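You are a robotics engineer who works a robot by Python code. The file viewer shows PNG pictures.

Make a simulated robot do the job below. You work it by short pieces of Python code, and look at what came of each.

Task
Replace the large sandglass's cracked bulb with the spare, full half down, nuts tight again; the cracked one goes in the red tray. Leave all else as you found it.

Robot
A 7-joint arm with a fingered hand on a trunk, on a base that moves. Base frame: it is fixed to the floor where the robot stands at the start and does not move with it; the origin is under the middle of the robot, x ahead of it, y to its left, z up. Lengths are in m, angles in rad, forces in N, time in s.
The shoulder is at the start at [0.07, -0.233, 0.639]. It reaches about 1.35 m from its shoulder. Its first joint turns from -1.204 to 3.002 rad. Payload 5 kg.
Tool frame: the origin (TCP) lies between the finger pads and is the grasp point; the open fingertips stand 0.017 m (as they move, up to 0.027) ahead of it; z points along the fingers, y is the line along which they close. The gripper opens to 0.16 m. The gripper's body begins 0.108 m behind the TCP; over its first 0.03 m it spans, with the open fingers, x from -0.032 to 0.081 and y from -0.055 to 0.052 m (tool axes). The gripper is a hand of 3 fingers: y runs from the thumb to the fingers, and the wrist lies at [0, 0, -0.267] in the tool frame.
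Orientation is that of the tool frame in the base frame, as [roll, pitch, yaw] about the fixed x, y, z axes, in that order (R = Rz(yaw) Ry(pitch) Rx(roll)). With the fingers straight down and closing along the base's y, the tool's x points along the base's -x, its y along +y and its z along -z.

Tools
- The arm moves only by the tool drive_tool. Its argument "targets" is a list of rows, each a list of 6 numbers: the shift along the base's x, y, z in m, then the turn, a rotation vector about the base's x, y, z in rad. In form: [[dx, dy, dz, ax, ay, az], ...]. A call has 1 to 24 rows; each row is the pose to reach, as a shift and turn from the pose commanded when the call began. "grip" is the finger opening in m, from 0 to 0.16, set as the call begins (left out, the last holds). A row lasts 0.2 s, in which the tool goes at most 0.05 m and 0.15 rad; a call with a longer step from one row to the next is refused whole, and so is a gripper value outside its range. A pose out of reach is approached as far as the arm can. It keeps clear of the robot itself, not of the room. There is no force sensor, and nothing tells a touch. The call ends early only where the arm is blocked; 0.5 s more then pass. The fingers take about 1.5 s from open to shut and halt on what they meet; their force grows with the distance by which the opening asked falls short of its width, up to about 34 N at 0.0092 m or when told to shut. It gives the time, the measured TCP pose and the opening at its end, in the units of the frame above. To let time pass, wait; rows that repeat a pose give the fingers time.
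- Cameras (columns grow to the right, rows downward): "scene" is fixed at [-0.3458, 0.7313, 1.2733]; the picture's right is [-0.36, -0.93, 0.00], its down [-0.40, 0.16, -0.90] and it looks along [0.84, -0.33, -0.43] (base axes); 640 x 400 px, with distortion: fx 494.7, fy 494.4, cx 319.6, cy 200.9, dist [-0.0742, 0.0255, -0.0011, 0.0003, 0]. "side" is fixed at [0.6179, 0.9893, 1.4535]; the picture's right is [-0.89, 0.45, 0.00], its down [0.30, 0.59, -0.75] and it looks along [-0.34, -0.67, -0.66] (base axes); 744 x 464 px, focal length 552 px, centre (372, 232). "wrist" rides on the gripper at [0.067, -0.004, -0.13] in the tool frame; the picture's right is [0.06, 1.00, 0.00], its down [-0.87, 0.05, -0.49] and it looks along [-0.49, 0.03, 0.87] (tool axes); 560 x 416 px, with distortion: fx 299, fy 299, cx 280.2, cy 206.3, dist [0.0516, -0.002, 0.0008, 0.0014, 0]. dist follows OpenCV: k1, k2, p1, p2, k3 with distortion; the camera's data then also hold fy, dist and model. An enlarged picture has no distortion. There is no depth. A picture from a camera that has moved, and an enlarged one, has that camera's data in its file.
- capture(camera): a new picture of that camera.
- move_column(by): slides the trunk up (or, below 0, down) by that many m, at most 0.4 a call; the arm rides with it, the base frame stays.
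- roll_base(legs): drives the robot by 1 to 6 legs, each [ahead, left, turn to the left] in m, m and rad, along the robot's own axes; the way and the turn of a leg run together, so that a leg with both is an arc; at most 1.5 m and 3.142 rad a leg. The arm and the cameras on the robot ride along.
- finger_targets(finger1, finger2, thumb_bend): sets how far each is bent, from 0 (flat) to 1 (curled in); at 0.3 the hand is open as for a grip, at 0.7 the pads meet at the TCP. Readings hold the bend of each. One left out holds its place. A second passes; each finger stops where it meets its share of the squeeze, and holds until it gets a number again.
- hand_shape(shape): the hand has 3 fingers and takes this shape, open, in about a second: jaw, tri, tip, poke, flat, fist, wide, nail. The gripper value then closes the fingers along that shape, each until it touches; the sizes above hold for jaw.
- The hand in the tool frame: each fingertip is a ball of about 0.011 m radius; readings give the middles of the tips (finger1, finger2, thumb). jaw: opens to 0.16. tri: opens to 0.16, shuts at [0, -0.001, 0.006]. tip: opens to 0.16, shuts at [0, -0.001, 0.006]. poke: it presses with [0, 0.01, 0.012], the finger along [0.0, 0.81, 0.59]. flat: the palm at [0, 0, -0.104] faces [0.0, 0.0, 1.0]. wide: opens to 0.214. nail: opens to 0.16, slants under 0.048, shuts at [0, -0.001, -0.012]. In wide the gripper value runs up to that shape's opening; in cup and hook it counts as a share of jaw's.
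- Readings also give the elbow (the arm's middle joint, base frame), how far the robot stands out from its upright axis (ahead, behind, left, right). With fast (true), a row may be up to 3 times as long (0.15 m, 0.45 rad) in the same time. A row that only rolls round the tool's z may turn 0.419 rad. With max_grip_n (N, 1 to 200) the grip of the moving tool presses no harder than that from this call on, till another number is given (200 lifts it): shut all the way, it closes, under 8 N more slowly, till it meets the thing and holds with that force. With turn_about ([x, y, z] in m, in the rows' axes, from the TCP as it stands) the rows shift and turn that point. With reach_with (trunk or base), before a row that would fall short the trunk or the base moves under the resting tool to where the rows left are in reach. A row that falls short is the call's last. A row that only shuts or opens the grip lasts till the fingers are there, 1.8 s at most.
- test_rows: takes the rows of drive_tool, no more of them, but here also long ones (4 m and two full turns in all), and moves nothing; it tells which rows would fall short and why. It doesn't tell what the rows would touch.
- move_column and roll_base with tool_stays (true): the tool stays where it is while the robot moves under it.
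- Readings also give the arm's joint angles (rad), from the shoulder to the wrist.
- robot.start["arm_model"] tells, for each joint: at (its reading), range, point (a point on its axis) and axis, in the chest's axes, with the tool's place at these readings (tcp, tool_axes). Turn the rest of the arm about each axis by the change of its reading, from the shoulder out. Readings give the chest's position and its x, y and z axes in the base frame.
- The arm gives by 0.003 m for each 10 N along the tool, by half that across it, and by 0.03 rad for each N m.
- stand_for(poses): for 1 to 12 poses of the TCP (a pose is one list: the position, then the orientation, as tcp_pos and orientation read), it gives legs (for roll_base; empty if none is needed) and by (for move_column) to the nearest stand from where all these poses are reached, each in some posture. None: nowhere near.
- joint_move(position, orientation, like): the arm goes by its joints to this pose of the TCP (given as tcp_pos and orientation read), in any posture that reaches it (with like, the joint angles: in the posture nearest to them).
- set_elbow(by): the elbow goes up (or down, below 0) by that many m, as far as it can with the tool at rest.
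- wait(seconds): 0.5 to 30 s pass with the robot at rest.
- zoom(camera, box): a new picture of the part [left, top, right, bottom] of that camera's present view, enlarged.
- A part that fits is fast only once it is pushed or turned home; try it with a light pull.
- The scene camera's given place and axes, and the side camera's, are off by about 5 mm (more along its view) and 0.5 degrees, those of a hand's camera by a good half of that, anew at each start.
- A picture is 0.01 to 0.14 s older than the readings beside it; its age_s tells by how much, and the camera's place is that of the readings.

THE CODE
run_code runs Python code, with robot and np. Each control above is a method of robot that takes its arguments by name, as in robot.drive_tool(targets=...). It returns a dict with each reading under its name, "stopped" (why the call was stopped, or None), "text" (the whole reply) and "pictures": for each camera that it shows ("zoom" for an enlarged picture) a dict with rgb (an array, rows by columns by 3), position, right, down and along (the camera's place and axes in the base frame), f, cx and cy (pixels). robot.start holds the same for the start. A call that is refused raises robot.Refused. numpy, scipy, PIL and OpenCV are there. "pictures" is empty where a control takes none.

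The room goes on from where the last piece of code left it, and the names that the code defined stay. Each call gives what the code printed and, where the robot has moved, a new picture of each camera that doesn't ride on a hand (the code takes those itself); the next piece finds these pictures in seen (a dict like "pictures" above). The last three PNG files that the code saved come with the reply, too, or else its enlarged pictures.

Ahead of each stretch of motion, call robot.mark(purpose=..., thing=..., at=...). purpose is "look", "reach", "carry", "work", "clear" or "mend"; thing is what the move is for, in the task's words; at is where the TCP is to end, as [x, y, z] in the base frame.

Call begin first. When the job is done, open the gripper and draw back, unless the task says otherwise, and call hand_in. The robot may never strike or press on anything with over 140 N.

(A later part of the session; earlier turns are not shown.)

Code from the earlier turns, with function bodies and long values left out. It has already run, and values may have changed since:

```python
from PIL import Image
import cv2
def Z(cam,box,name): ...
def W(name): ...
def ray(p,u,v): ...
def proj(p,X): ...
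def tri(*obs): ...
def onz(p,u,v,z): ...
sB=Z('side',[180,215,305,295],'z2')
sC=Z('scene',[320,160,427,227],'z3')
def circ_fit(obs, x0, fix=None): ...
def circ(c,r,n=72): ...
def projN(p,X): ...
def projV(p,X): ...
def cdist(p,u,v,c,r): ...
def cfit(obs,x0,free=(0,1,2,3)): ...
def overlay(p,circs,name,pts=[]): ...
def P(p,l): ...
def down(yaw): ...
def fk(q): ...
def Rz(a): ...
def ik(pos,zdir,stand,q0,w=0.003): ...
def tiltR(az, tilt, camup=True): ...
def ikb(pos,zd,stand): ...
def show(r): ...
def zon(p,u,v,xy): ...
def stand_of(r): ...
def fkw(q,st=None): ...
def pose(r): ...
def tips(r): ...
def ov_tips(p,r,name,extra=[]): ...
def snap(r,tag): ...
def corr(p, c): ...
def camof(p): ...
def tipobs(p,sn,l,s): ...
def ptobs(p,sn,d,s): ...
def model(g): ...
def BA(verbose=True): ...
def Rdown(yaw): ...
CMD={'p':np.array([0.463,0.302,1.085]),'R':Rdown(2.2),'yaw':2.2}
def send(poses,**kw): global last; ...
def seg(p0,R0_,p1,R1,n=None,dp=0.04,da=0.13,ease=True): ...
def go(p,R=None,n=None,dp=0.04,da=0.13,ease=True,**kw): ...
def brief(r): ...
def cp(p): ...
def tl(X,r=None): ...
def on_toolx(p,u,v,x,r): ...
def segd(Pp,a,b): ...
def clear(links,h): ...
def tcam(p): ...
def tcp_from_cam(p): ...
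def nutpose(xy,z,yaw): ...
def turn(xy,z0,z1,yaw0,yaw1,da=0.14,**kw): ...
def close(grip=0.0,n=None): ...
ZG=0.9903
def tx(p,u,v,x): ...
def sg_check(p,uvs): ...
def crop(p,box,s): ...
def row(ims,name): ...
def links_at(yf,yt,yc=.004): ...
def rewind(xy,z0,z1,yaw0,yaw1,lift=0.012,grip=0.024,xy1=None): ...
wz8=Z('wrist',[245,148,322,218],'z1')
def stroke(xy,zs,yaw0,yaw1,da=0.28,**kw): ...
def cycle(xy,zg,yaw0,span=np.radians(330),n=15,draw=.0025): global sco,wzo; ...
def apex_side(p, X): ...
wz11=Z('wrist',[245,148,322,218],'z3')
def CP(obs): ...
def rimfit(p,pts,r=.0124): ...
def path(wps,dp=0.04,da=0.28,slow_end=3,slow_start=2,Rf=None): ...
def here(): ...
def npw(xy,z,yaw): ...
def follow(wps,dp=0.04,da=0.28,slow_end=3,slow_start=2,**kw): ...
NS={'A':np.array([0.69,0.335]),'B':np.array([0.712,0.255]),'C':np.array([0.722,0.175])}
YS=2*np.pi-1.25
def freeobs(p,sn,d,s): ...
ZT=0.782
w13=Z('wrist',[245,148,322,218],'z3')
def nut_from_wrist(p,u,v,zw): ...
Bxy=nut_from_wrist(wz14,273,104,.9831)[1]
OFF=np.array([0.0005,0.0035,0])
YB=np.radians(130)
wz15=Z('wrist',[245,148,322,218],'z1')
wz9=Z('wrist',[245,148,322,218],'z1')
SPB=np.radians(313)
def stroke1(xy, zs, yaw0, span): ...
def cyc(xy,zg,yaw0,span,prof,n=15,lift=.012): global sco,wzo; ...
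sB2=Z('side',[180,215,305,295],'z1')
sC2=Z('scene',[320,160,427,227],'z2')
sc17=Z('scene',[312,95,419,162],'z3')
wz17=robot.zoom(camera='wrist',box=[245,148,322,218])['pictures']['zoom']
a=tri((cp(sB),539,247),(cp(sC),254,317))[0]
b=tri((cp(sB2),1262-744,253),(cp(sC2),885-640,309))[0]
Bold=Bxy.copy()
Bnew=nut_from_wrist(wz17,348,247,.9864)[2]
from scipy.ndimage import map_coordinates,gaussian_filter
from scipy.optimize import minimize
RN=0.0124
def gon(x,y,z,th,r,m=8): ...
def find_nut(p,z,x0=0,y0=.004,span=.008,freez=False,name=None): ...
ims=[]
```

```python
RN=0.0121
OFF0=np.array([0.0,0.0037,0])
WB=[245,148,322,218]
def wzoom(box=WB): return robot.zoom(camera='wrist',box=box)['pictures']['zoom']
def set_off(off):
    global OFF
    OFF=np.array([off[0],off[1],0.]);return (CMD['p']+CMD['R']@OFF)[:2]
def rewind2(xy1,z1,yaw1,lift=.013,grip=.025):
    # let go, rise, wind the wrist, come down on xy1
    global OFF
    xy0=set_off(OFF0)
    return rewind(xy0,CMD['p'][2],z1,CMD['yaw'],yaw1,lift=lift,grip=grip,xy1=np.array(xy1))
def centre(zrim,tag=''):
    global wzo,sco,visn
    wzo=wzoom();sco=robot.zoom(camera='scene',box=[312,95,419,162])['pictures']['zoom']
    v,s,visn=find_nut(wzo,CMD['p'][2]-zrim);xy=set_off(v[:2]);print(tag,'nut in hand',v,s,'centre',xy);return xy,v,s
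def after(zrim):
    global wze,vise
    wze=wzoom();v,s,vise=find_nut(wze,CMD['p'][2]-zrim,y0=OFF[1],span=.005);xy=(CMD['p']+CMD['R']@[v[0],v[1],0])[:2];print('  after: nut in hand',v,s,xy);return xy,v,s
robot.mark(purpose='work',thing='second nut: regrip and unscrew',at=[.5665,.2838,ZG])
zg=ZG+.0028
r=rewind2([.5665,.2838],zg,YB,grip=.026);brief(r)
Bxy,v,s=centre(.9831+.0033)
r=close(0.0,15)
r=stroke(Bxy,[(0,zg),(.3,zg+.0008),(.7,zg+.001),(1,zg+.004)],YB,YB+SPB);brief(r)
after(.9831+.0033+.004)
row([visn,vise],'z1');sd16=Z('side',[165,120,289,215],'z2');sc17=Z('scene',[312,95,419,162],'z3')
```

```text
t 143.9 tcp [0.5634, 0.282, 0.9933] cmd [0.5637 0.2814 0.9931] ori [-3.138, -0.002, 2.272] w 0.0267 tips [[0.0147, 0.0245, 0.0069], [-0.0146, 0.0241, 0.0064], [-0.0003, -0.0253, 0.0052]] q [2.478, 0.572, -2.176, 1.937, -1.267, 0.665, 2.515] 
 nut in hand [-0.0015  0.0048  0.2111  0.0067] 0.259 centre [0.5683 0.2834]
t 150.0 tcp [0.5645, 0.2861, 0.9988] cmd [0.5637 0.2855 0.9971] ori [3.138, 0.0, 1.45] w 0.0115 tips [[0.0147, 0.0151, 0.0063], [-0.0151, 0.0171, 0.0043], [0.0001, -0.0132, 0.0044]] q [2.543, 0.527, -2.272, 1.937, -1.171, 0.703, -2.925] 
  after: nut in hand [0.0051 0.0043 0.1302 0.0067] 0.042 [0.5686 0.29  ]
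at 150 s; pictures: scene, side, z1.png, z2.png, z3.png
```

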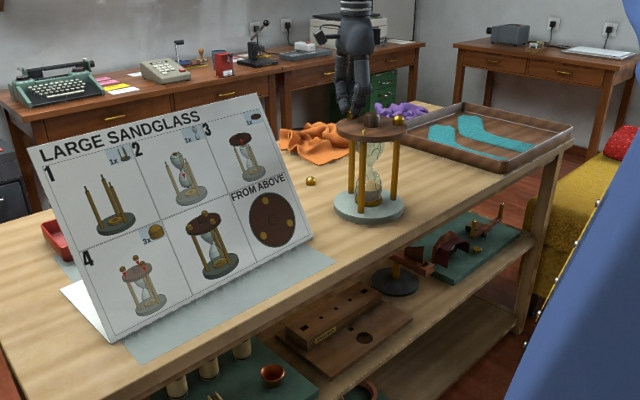

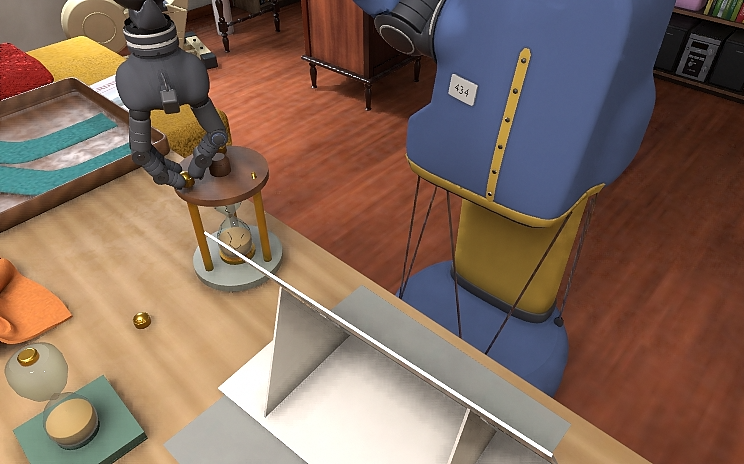

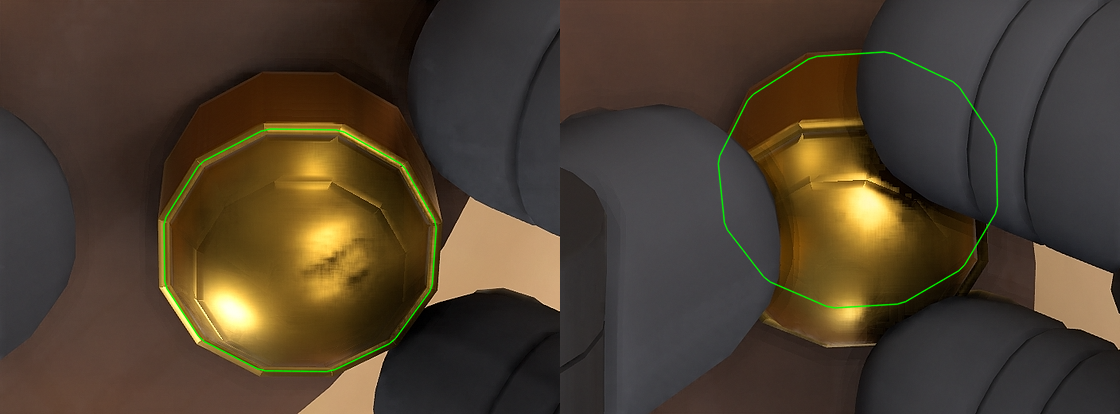

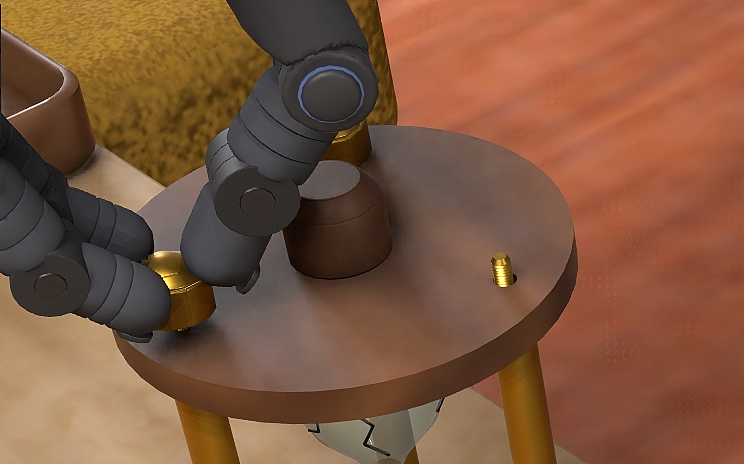

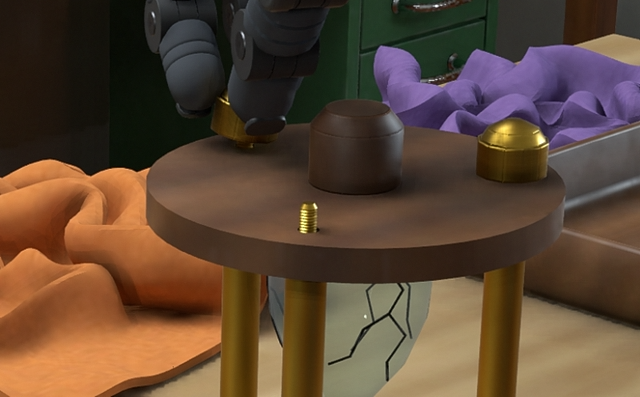

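```python
robot.mark(purpose='mend',thing='second nut: deeper grip',at=[*Bxy,ZG+.001])
Bxy=(CMD['p']+CMD['R']@[0,.0045,0])[:2];OFF=OFF0.copy();yw=CMD['yaw'];z0=CMD['p'][2];print(Bxy)
r=send([nutpose(Bxy,z,yw) for z in (z0-.001,z0-.002,z0-.0035,z0-.005,ZG+.001,ZG+.001)],grip=0.024);brief(r)
Bxy,v,s=centre(.9831+.004)
sd16=Z('side',[165,120,289,215],'z2');sc17=Z('scene',[312,95,419,162],'z3');visn.save('z1.png')
```

```text
[0.5682 0.2849]
t 151.3 tcp [0.5656, 0.2848, 0.9914] cmd [0.5645 0.2854 0.9913] ori [-3.14, -0.002, 1.447] w 0.0245 tips [[0.0154, 0.0233, 0.0076], [-0.0152, 0.0223, 0.0059], [0.0001, -0.0241, 0.0049]] q [2.534, 0.532, -2.271, 1.943, -1.164, 0.695, -2.916] 
 nut in hand [-0.0008  0.0037  0.1115  0.0042] 0.203 centre [0.5681 0.2841]
at 151 s; pictures: scene, side, z2.png, z3.png, z1.png
```

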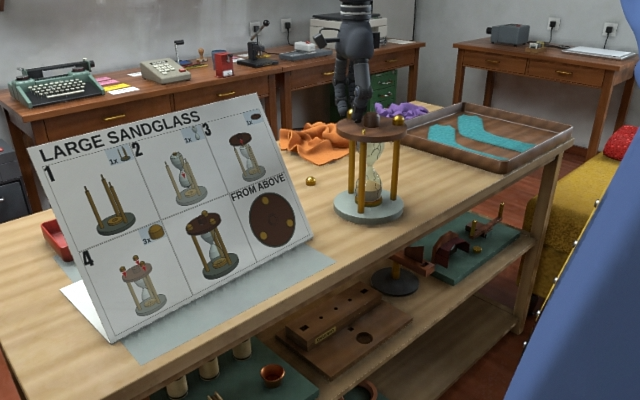

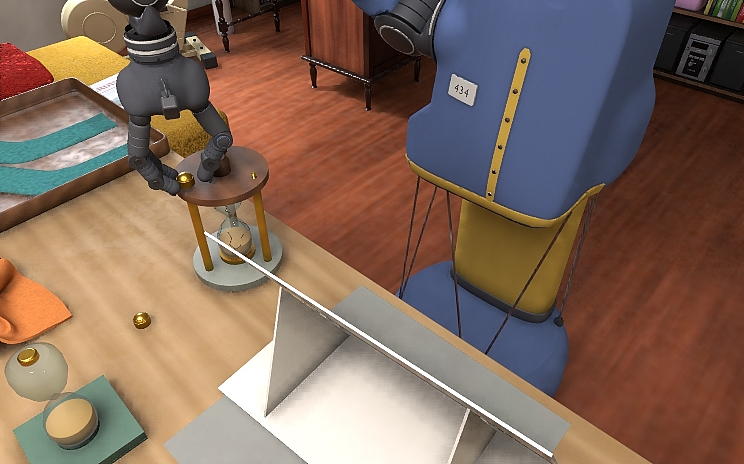

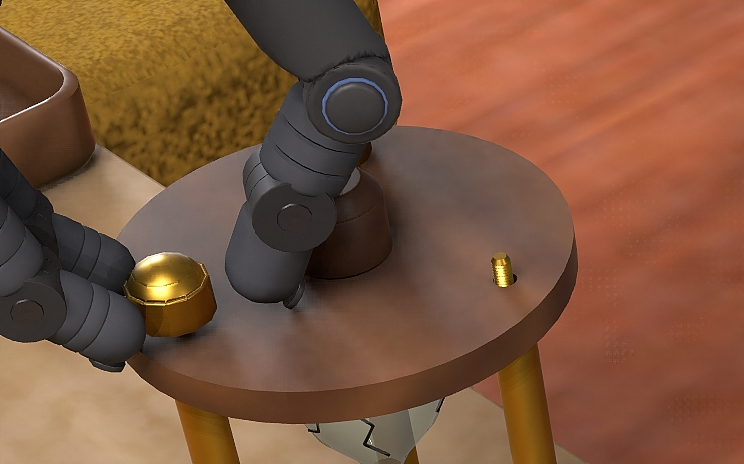

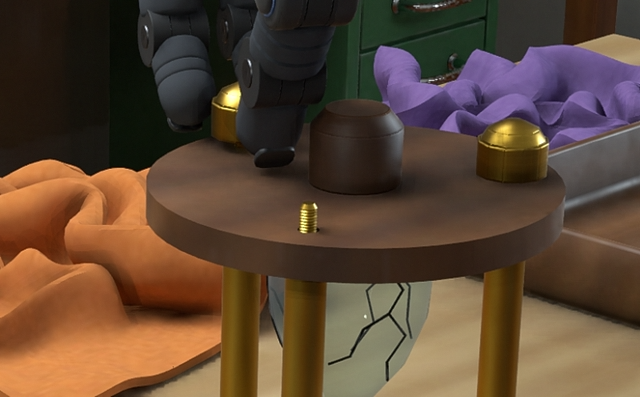

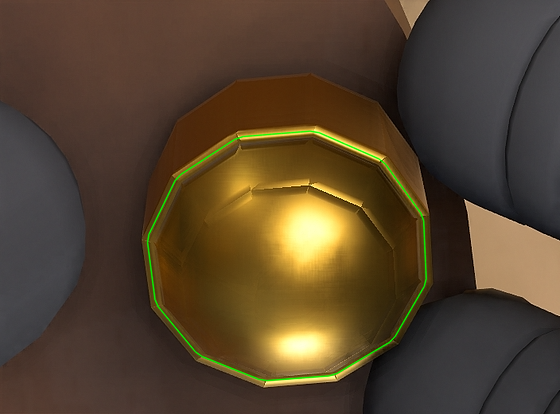

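```python
robot.mark(purpose='carry',thing='second nut',at=[*NS['B'],0.80])
r=close(0.0,10);brief(r)
p=CMD['p'].copy();r=go(p+[0,0,.005],n=3,ease=False);brief(r)
after(.9831+.009);vise.save('z1.png')
sd16=Z('side',[165,120,289,215],'z2');sc17=Z('scene',[312,95,419,162],'z3')
```

```text
t 152.6 tcp [0.5657, 0.2848, 0.9915] cmd [0.5645 0.2854 0.9913] ori [-3.14, -0.002, 1.447] w 0.013 tips [[0.0154, 0.0165, 0.0068], [-0.0154, 0.0182, 0.0063], [-0.0001, -0.0171, 0.0036]] q [2.534, 0.532, -2.271, 1.943, -1.164, 0.693, -2.916] 
t 153.7 tcp [0.5655, 0.2854, 0.9965] cmd [0.5645 0.2854 0.9963] ori [-3.14, -0.002, 1.447] w 0.0126 tips [[0.0158, 0.0164, 0.006], [-0.0153, 0.0175, 0.0063], [-0.0001, -0.0184, 0.0055]] q [2.539, 0.531, -2.271, 1.937, -1.169, 0.702, -2.922] 
  after: nut in hand [-0.0008  0.0026  0.1394  0.0042] 0.121 [0.567  0.2843]
at 154 s; pictures: scene, side, z1.png, z2.png, z3.png
```

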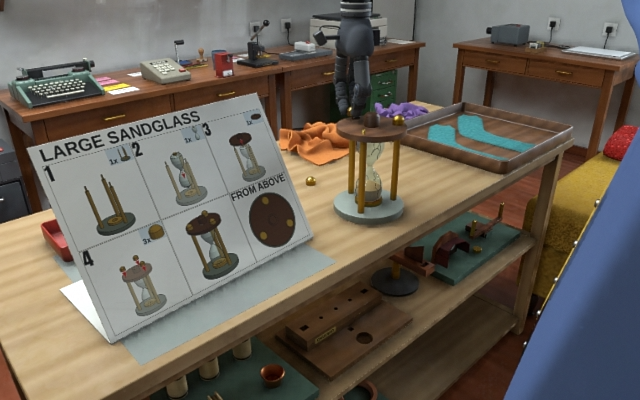

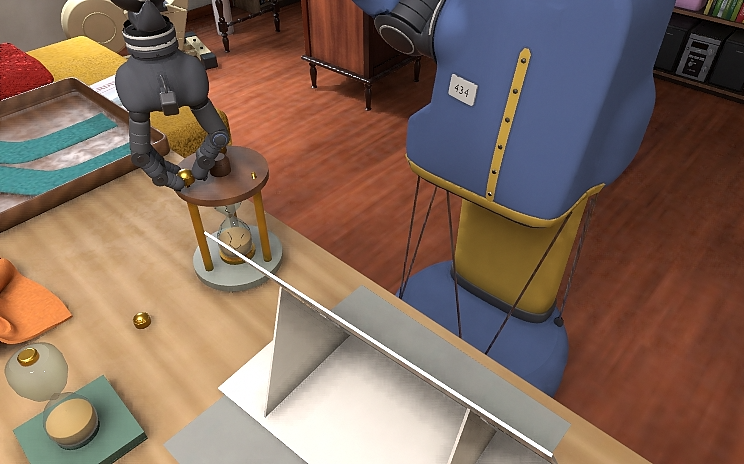

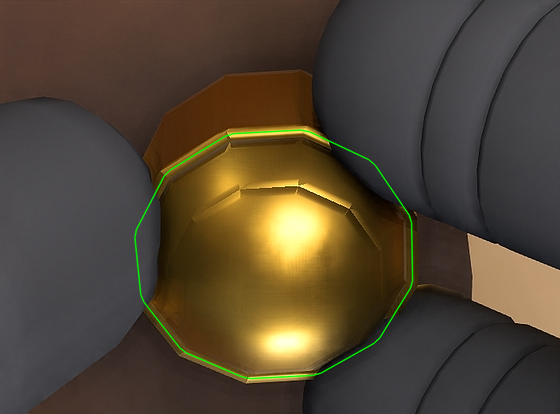

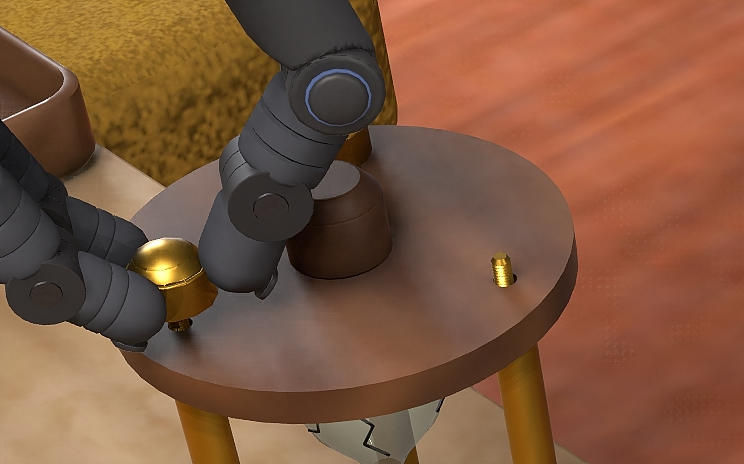

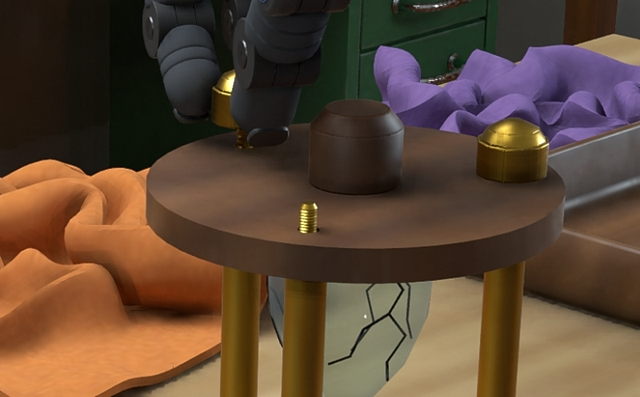

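```python
NS['B']=np.array([0.702,0.255]);OFF=np.array([0,.003,0])
y0=CMD['yaw'];p=CMD['p'].copy()
r=follow([[p[0],p[1],1.015,y0],[p[0]+.03,p[1]-.002,1.025,y0-.35],[0.675,0.262,0.99,y0-1.3],npw(NS['B'],0.90,YS+.5),npw(NS['B'],0.815,YS)],slow_start=3,slow_end=2)
r=go(*nutpose(NS['B'],ZT+0.0175,YS),n=4);brief(r)
wa=wzoom()
robot.mark(purpose='clear',thing='second nut',at=[*NS['B'],0.80])
r=close(0.028);brief(r)
wb=wzoom();v,s,vis=find_nut(wb,CMD['p'][2]-ZT-.0112,freez=True);print(v,s);NS['Bm']=(CMD['p']+CMD['R']@[v[0],v[1],0])[:2]
row([Image.fromarray(wa['rgb']),vis],'z1')
scC=robot.zoom(camera='scene',box=[312,95,419,162])['pictures']['zoom'];sdC=Z('side',[165,120,289,215],'z2')
```

```text
t 158.1 tcp [0.7044, 0.2557, 0.8] cmd [0.7048 0.2559 0.7995] ori [3.138, 0.0, -1.248] w 0.0135 tips [[0.0158, 0.0164, 0.006], [-0.0153, 0.0175, 0.0063], [0.0004, -0.0168, 0.0041]] q [2.11, 0.642, -2.164, 1.723, -1.258, 0.377, -0.469] 
t 159.2 tcp [0.7043, 0.2558, 0.8003] cmd [0.7048 0.2559 0.7995] ori [3.138, 0.002, -1.248] w 0.0272 tips [[0.0152, 0.0241, 0.0072], [-0.0157, 0.025, 0.0063], [-0.0003, -0.0265, 0.0049]] q [2.11, 0.642, -2.164, 1.723, -1.258, 0.379, -0.469] 
[-0.0012  0.0026  0.1178  0.0086] 0.242
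at 159 s; pictures: scene, side, z1.png, z2.png
```

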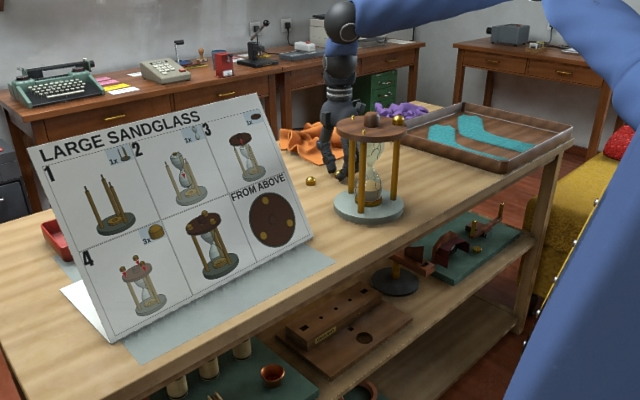

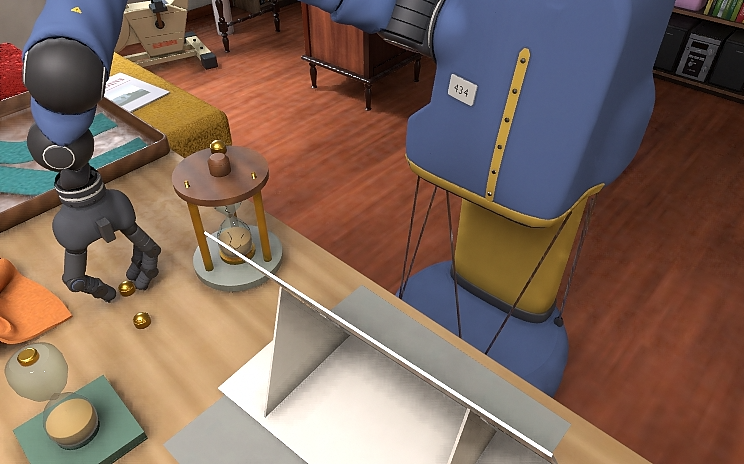

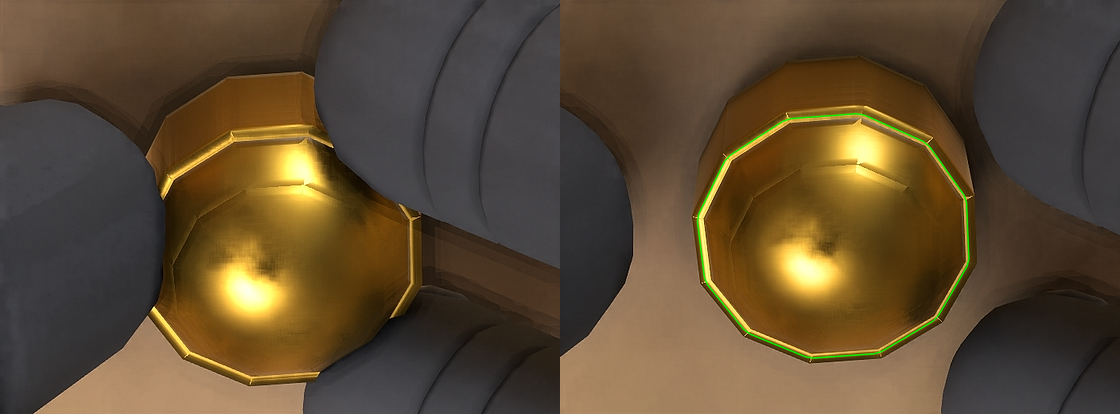

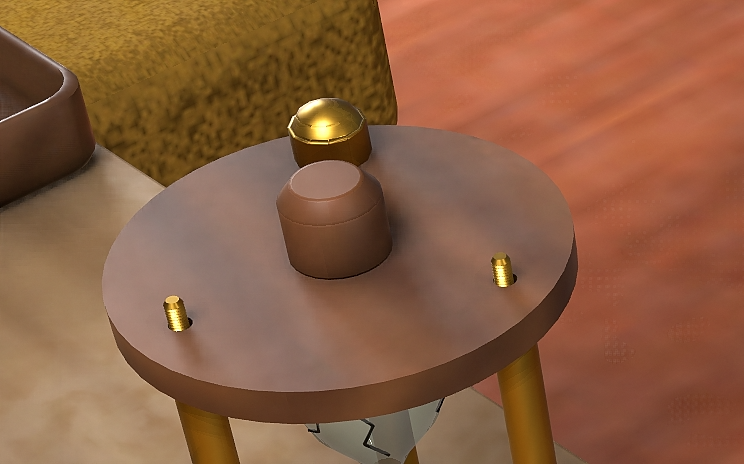

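```python
Xc,e=tri((cp(sdC),326,122),(cp(scC),512,139));print(Xc,e)
Cxy=Xc[:2]+[0,.0015];OFF=OFF0.copy();YC1=np.radians(216)
robot.mark(purpose='reach',thing='third nut',at=[*Cxy,ZG])
p=CMD['p'].copy()
r=follow([[p[0],p[1],0.83,YS],[p[0]-.01,p[1]-.01,0.94,YS-.4],[0.63,0.225,1.03,YS-.8],npw(Cxy+[.02,0],1.035,YC1+.05),npw(Cxy,1.015,YC1)]);brief(r);r18=r
wz18=wzoom([220,115,350,215]);v,s,vis=find_nut(wz18,CMD['p'][2]-.9831);print(v,s,(CMD['p']+CMD['R']@[v[0],v[1],0])[:2],tcp_from_cam(wz18)[0]);vis.save('z1.png')
```

```text
[0.5025 0.2109 0.984 ] [0.0, 0.0]
t 162.2 tcp [0.5072, 0.21, 1.0157] cmd [0.5047 0.2094 1.015 ] ori [3.139, 0.001, -2.509] w 0.0268 tips [[0.0152, 0.0241, 0.0072], [-0.0157, 0.025, 0.0063], [-0.0003, -0.0265, 0.0049]] q [2.601, 0.695, -2.176, 2.112, -1.304, 0.696, 1.051] 
[0.0003 0.0028 0.329  0.0319] 0.326 [0.5028 0.2114] [0.5053 0.2101 1.0149]
at 162 s; pictures: scene, side, z1.png
```

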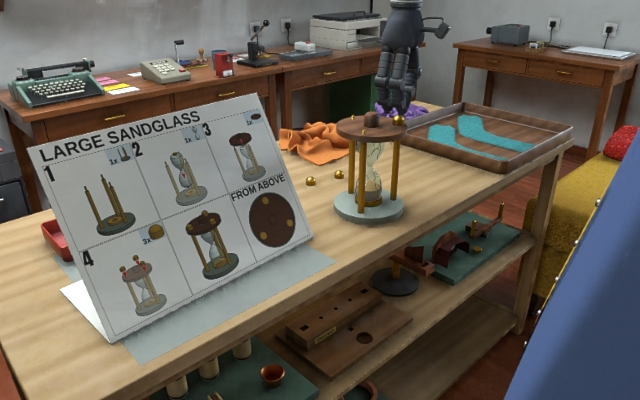

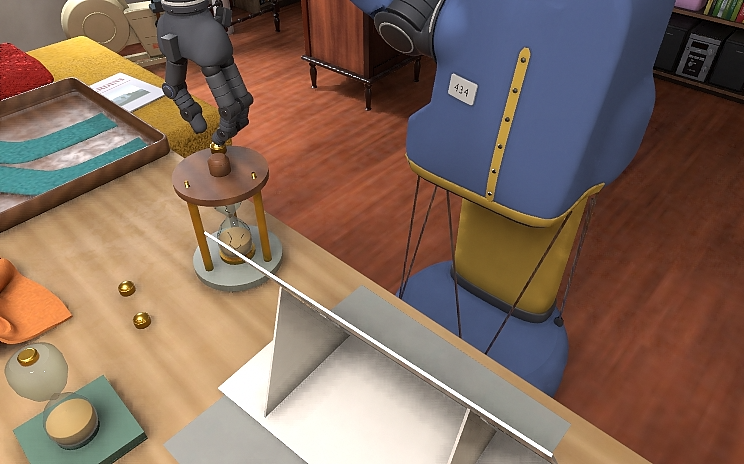

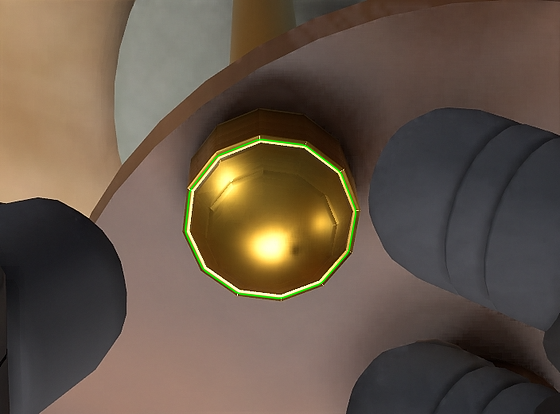

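```python
Cxy=np.array([0.5029,0.2114])
r=go(*nutpose(Cxy,ZG-.0005,YC1),n=4);brief(r)
Cxy,v,s=centre(.9831)
robot.mark(purpose='work',thing='third nut: unscrew',at=[*Cxy,ZG])
r=close(0.0,25);brief(r);wa=wzoom()
YCe=np.radians(442)
r=stroke1(Cxy,[(0,ZG-.0005),(1,ZG+.0005)],YC1,YCe-YC1);brief(r)
after(.9831+.0006);row([visn,Image.fromarray(wa['rgb']),vise],'z1')
sc17=Z('scene',[312,95,419,162],'z3');row([Image.fromarray(sco['rgb']),Image.fromarray(sc17['rgb'])],'z3');scs=[sco]
```

```text
t 163.4 tcp [0.5052, 0.2082, 0.9904] cmd [0.5051 0.2084 0.9898] ori [3.141, 0.0, -2.516] w 0.0268 tips [[0.0152, 0.0241, 0.0072], [-0.0157, 0.025, 0.0063], [-0.0003, -0.0265, 0.0049]] q [2.574, 0.705, -2.189, 2.14, -1.276, 0.658, 1.084] 
 nut in hand [-0.0011  0.0043  0.3206  0.0067] 0.373 centre [0.5034 0.2126]
t 164.9 tcp [0.5053, 0.2084, 0.9901] cmd [0.5051 0.2084 0.9898] ori [3.141, 0.0, -2.516] w 0.0124 tips [[0.0149, 0.0153, 0.0058], [-0.0157, 0.0189, 0.0057], [0.0005, -0.0147, 0.0046]] q [2.574, 0.705, -2.189, 2.14, -1.274, 0.658, 1.082] 
t 169.0 tcp [0.4991, 0.2143, 0.9928] cmd [0.4993 0.2143 0.9908] ori [-3.141, -0.002, 1.438] w 0.0118 tips [[0.0154, 0.0153, 0.0055], [-0.0153, 0.0169, 0.0054], [0.0005, -0.0136, 0.004]] q [2.608, 0.681, -2.227, 2.147, -1.223, 0.674, -2.847] 
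  after: nut in hand [-0.0003  0.0038  0.3755  0.0071] 0.089 [0.503  0.2134]
at 169 s; pictures: scene, side, z1.png, z3.png
```

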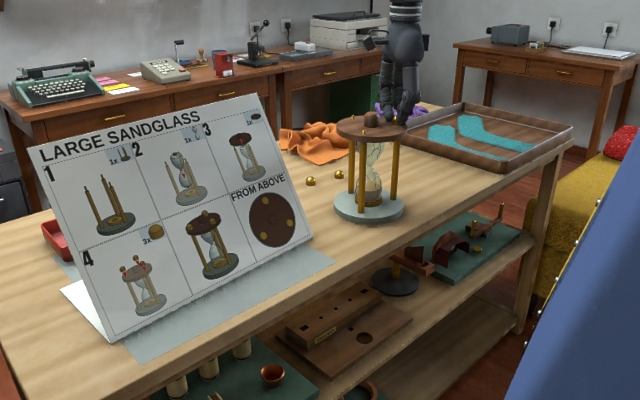

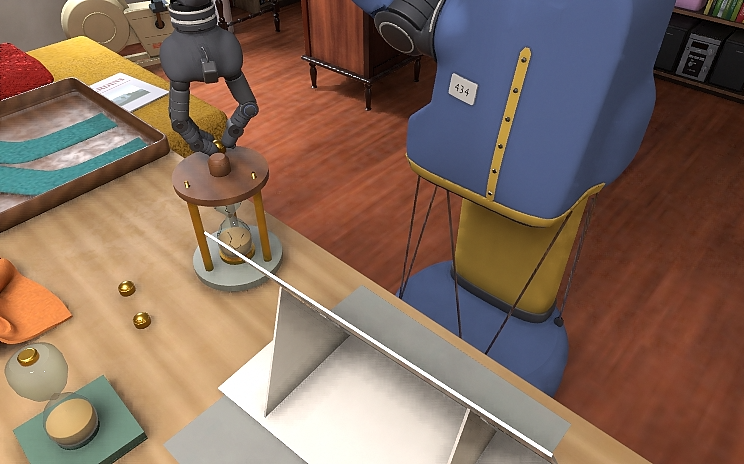

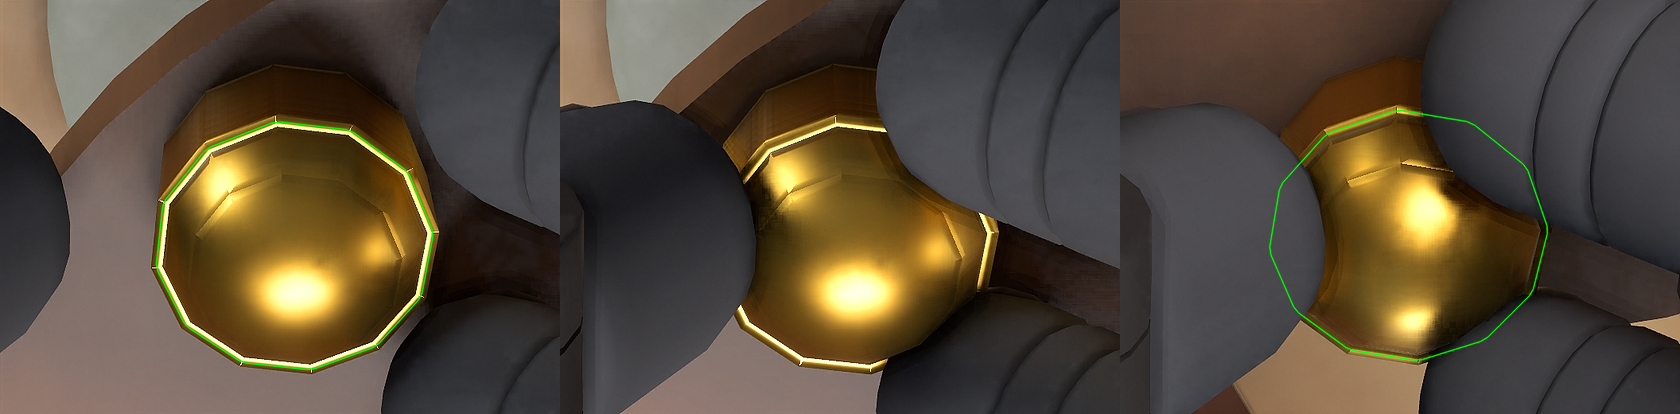

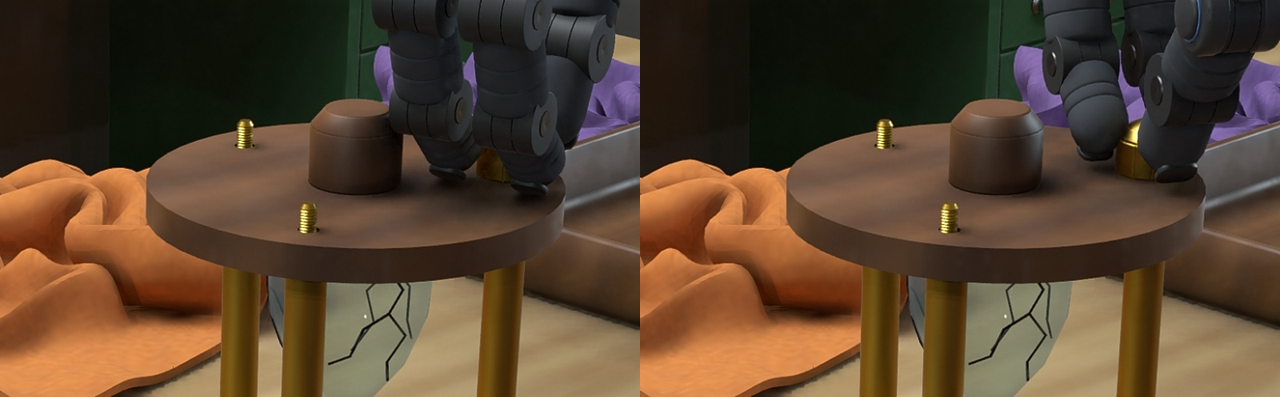

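```python
YC=np.radians(110);YCe=np.radians(444);ws=[]
rise=.0006
for k in (1,2,3):
    zg=ZG+.0005*k
    r=rewind2(Cxy,zg,YC)
    if r['stopped']:break
    Cxy,v,s=centre(.9831+rise);ws.append(visn);scs.append(sco)
    if s<.12 or np.linalg.norm(v[:2]-OFF0[:2])>.004: print('check');break
    r=close(0.0,15)
    r=stroke(Cxy,[(0,zg),(.1,zg+.0005),(1,zg+.0012)],YC,YCe);brief(r);rise+=.0009
    if r['stopped']:break
row(ws,'z1');row([crop(s,(460,100,560,200),4) for s in scs],'z2');sc17=Z('scene',[312,95,419,162],'z3')
```

```text
nut in hand [0.0006 0.0043 0.3279 0.0071] 0.236 centre [0.5037 0.2133]
t 181.1 tcp [0.499, 0.2133, 0.9936] cmd [0.4994 0.2132 0.992 ] ori [-3.135, 0.001, 1.47] w 0.0141 tips [[0.015, 0.0187, 0.0047], [-0.0151, 0.0167, 0.0056], [-0.0001, -0.0158, 0.0041]] q [2.634, 0.665, -2.265, 2.145, -1.194, 0.688, -2.88] 
 nut in hand [0.0002 0.0016 0.1664 0.0067] 0.237 centre [0.5017 0.2128]
t 192.6 tcp [0.4988, 0.212, 0.9927] cmd [0.5001 0.2128 0.9925] ori [-3.138, -0.005, 1.468] w 0.0123 tips [[0.0155, 0.0149, 0.0063], [-0.0148, 0.0149, 0.0059], [-0.0005, -0.018, 0.0041]] q [2.611, 0.686, -2.227, 2.147, -1.225, 0.677, -2.88] 
 nut in hand [0.0002 0.0029 0.2911 0.0063] 0.244 centre [0.5009 0.2127]
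t 204.7 tcp [0.4986, 0.2123, 0.9956] cmd [0.498  0.2128 0.993 ] ori [-3.141, -0.003, 1.47] w 0.013 tips [[0.015, 0.0165, 0.0057], [-0.0151, 0.0161, 0.0054], [0.0003, -0.0175, 0.0053]] q [2.646, 0.663, -2.274, 2.149, -1.183, 0.688, -2.876]
at 205 s; pictures: scene, side, z1.png, z2.png, z3.png
```

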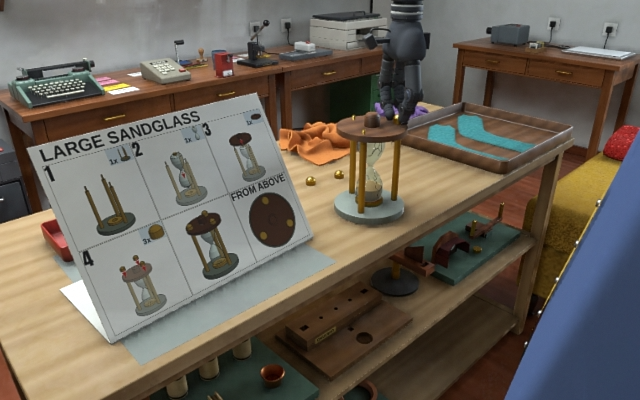

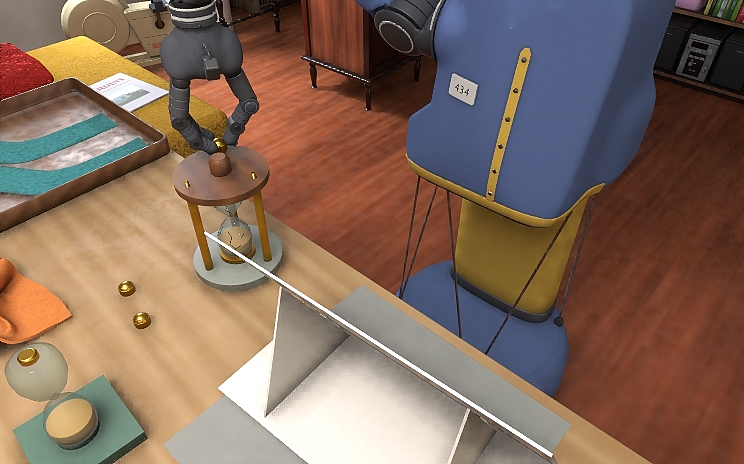

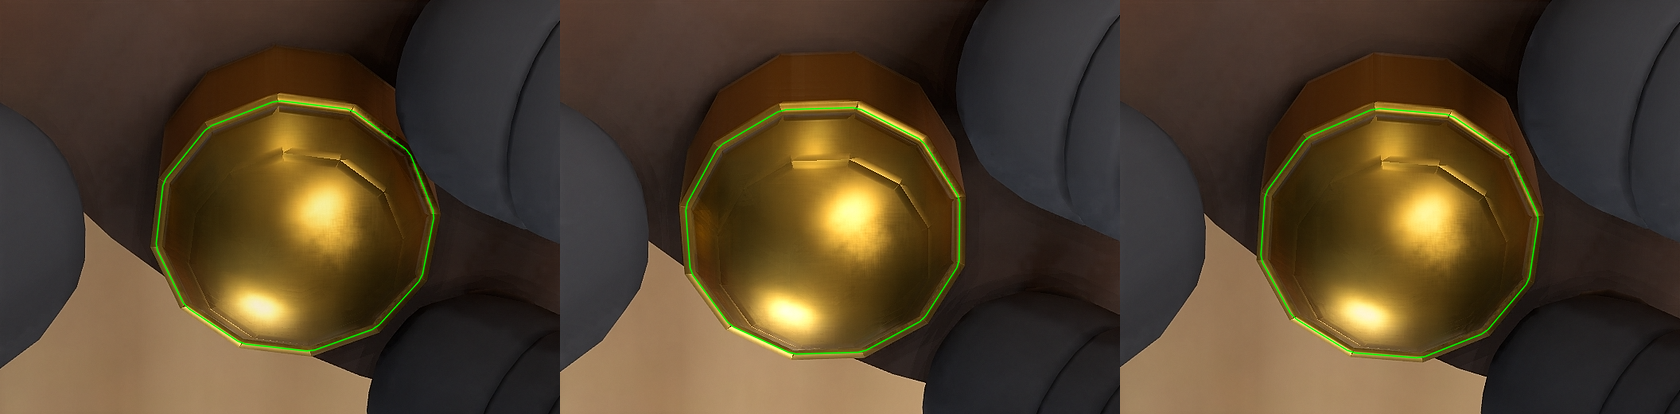

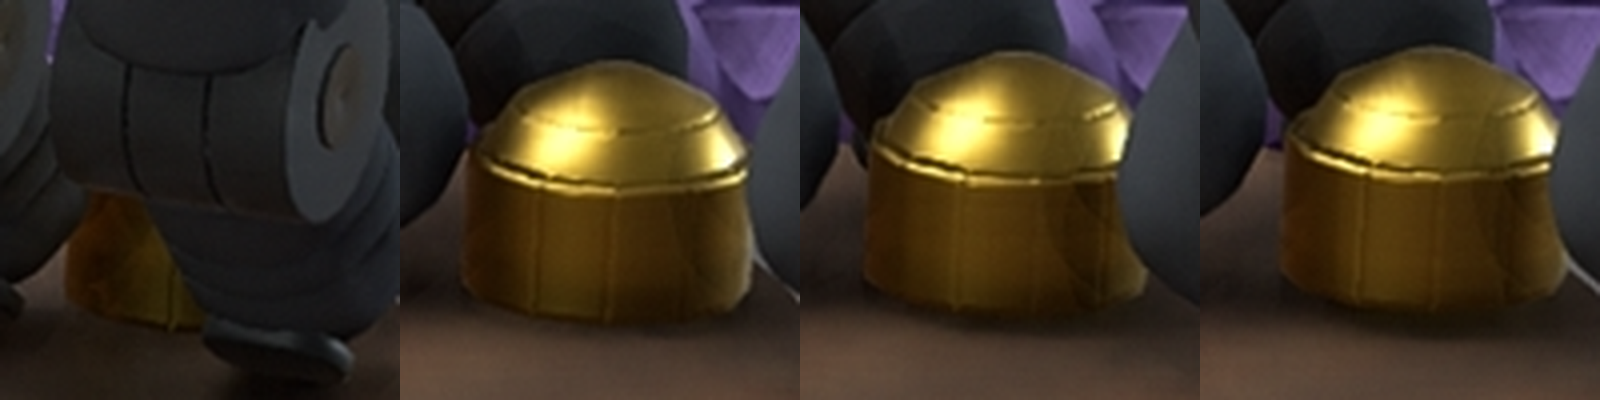

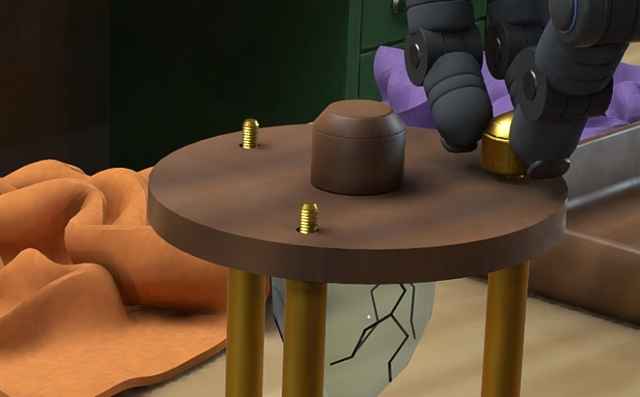

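```python
zg=ZG+.001
r=rewind2(Cxy,zg,YC)
Cxy,v,s=centre(.9831+.003)
r=close(0.0,12)
r=stroke(Cxy,[(0,zg),(.1,zg+.0004),(.8,zg+.001),(1,zg+.004)],YC,YCe);brief(r)
after(.9831+.007);row([visn,vise],'z1')
sc17=Z('scene',[340,95,447,162],'z3');sd16=Z('side',[165,110,289,205],'z2');row([crop(sco,(460,100,560,200),4),crop(sc17,(292,100,392,200),4)],'z3')
```

```text
nut in hand [-0.0005  0.0034  0.0183  0.0052] 0.25 centre [0.5008 0.2121]
t 217.2 tcp [0.4976, 0.2137, 0.9949] cmd [0.4975 0.213  0.9953] ori [-3.139, 0.001, 1.464] w 0.0138 tips [[0.0148, 0.0165, 0.0061], [-0.0151, 0.0175, 0.0053], [-0.0003, -0.0167, 0.004]] q [2.625, 0.674, -2.241, 2.149, -1.215, 0.684, -2.871] 
  after: nut in hand [0.0003 0.0028 0.3183 0.0052] 0.113 [0.5003 0.213 ]
at 217 s; pictures: scene, side, z1.png, z2.png, z3.png
```

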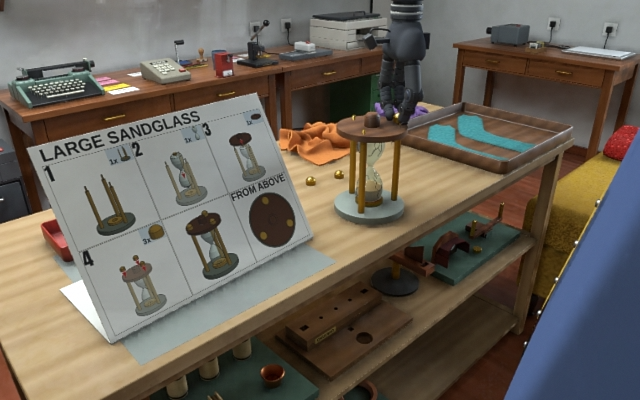

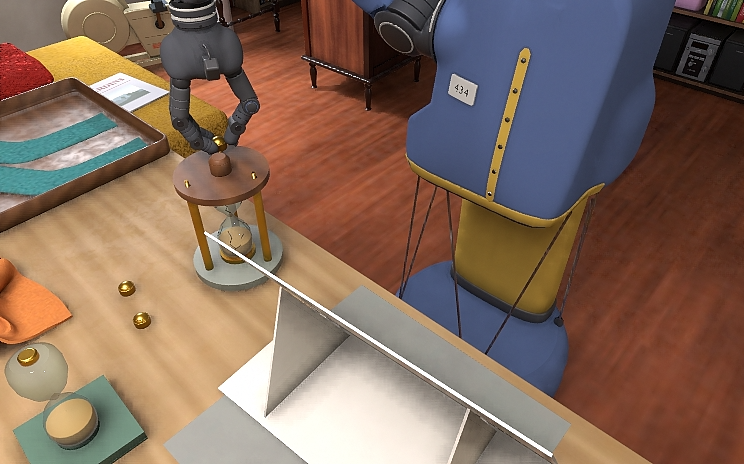

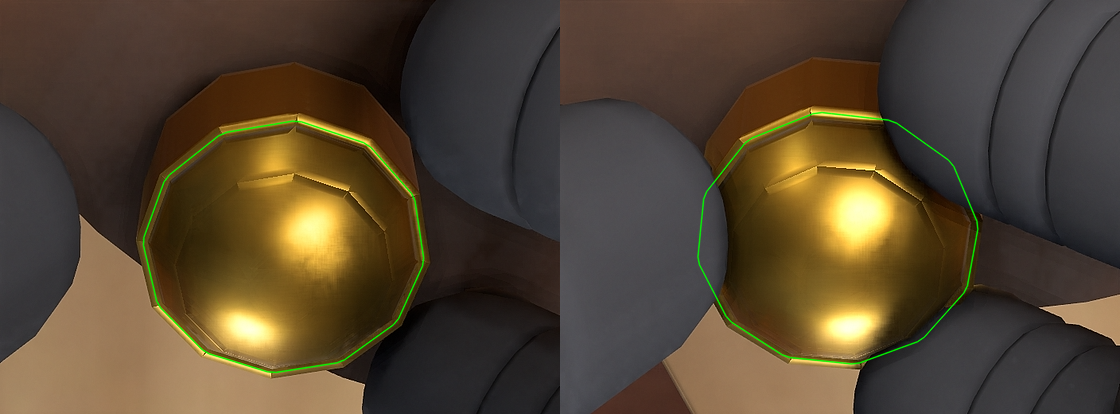

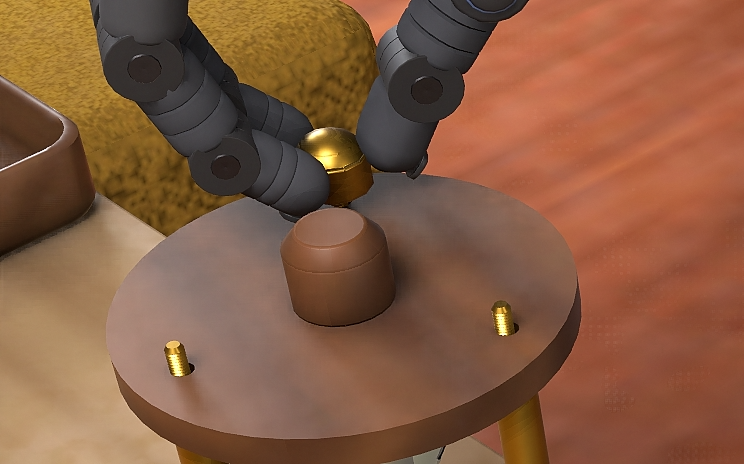

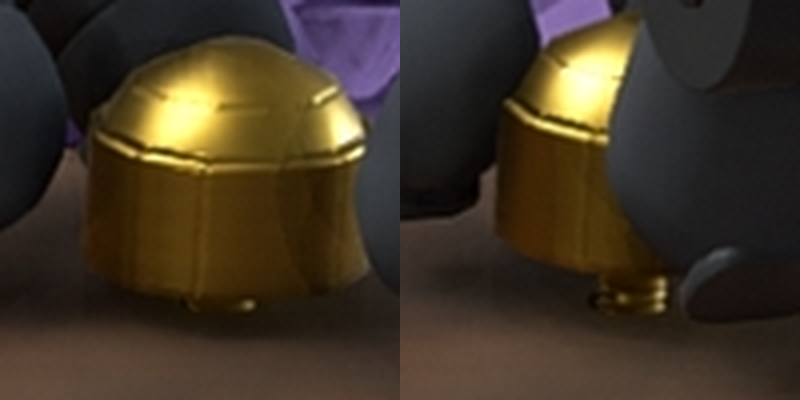

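```python
NS['C']=np.array([0.706,0.175]);OFF=np.array([0,.003,0])
robot.mark(purpose='carry',thing='third nut',at=[*NS['C'],0.80])
y0=CMD['yaw'];p=CMD['p'].copy()
r=follow([[p[0],p[1],1.015,y0],[p[0]+.03,p[1]-.015,1.03,y0-.3],[0.665,0.178,0.99,y0-1.3],npw(NS['C'],0.90,YS+.5),npw(NS['C'],0.815,YS)],slow_start=4,slow_end=2)
r=go(*nutpose(NS['C'],ZT+0.017,YS),n=4);brief(r)
wa=wzoom()
robot.mark(purpose='clear',thing='third nut',at=[*NS['C'],0.80])
r=close(0.04);brief(r)
wb=wzoom();v,s,vis=find_nut(wb,CMD['p'][2]-ZT-.0112,freez=True);print(v,s);NS['Cm']=(CMD['p']+CMD['R']@[v[0],v[1],0])[:2]
row([Image.fromarray(wa['rgb']),vis],'z1')
scP=Z('scene',[312,95,419,162],'z3');sdP=Z('side',[165,120,289,215],'z2')
```

```text
t 222.4 tcp [0.7082, 0.1767, 0.8002] cmd [0.7088 0.1759 0.799 ] ori [3.141, 0.0, -1.25] w 0.0138 tips [[0.0148, 0.0165, 0.0061], [-0.0151, 0.0175, 0.0053], [-0.0003, -0.0167, 0.004]] q [2.178, 0.752, -2.243, 1.785, -1.255, 0.365, -0.538] 
t 223.6 tcp [0.7082, 0.1767, 0.8003] cmd [0.7088 0.1759 0.799 ] ori [3.141, 0.0, -1.25] w 0.04 tips [[0.0147, 0.0295, 0.0059], [-0.0143, 0.03, 0.0068], [0.0003, -0.0326, 0.0049]] q [2.178, 0.752, -2.243, 1.785, -1.255, 0.365, -0.538] 
[-0.0005  0.0026  0.3494  0.0086] 0.266
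at 224 s; pictures: scene, side, z1.png, z3.png, z2.png
```

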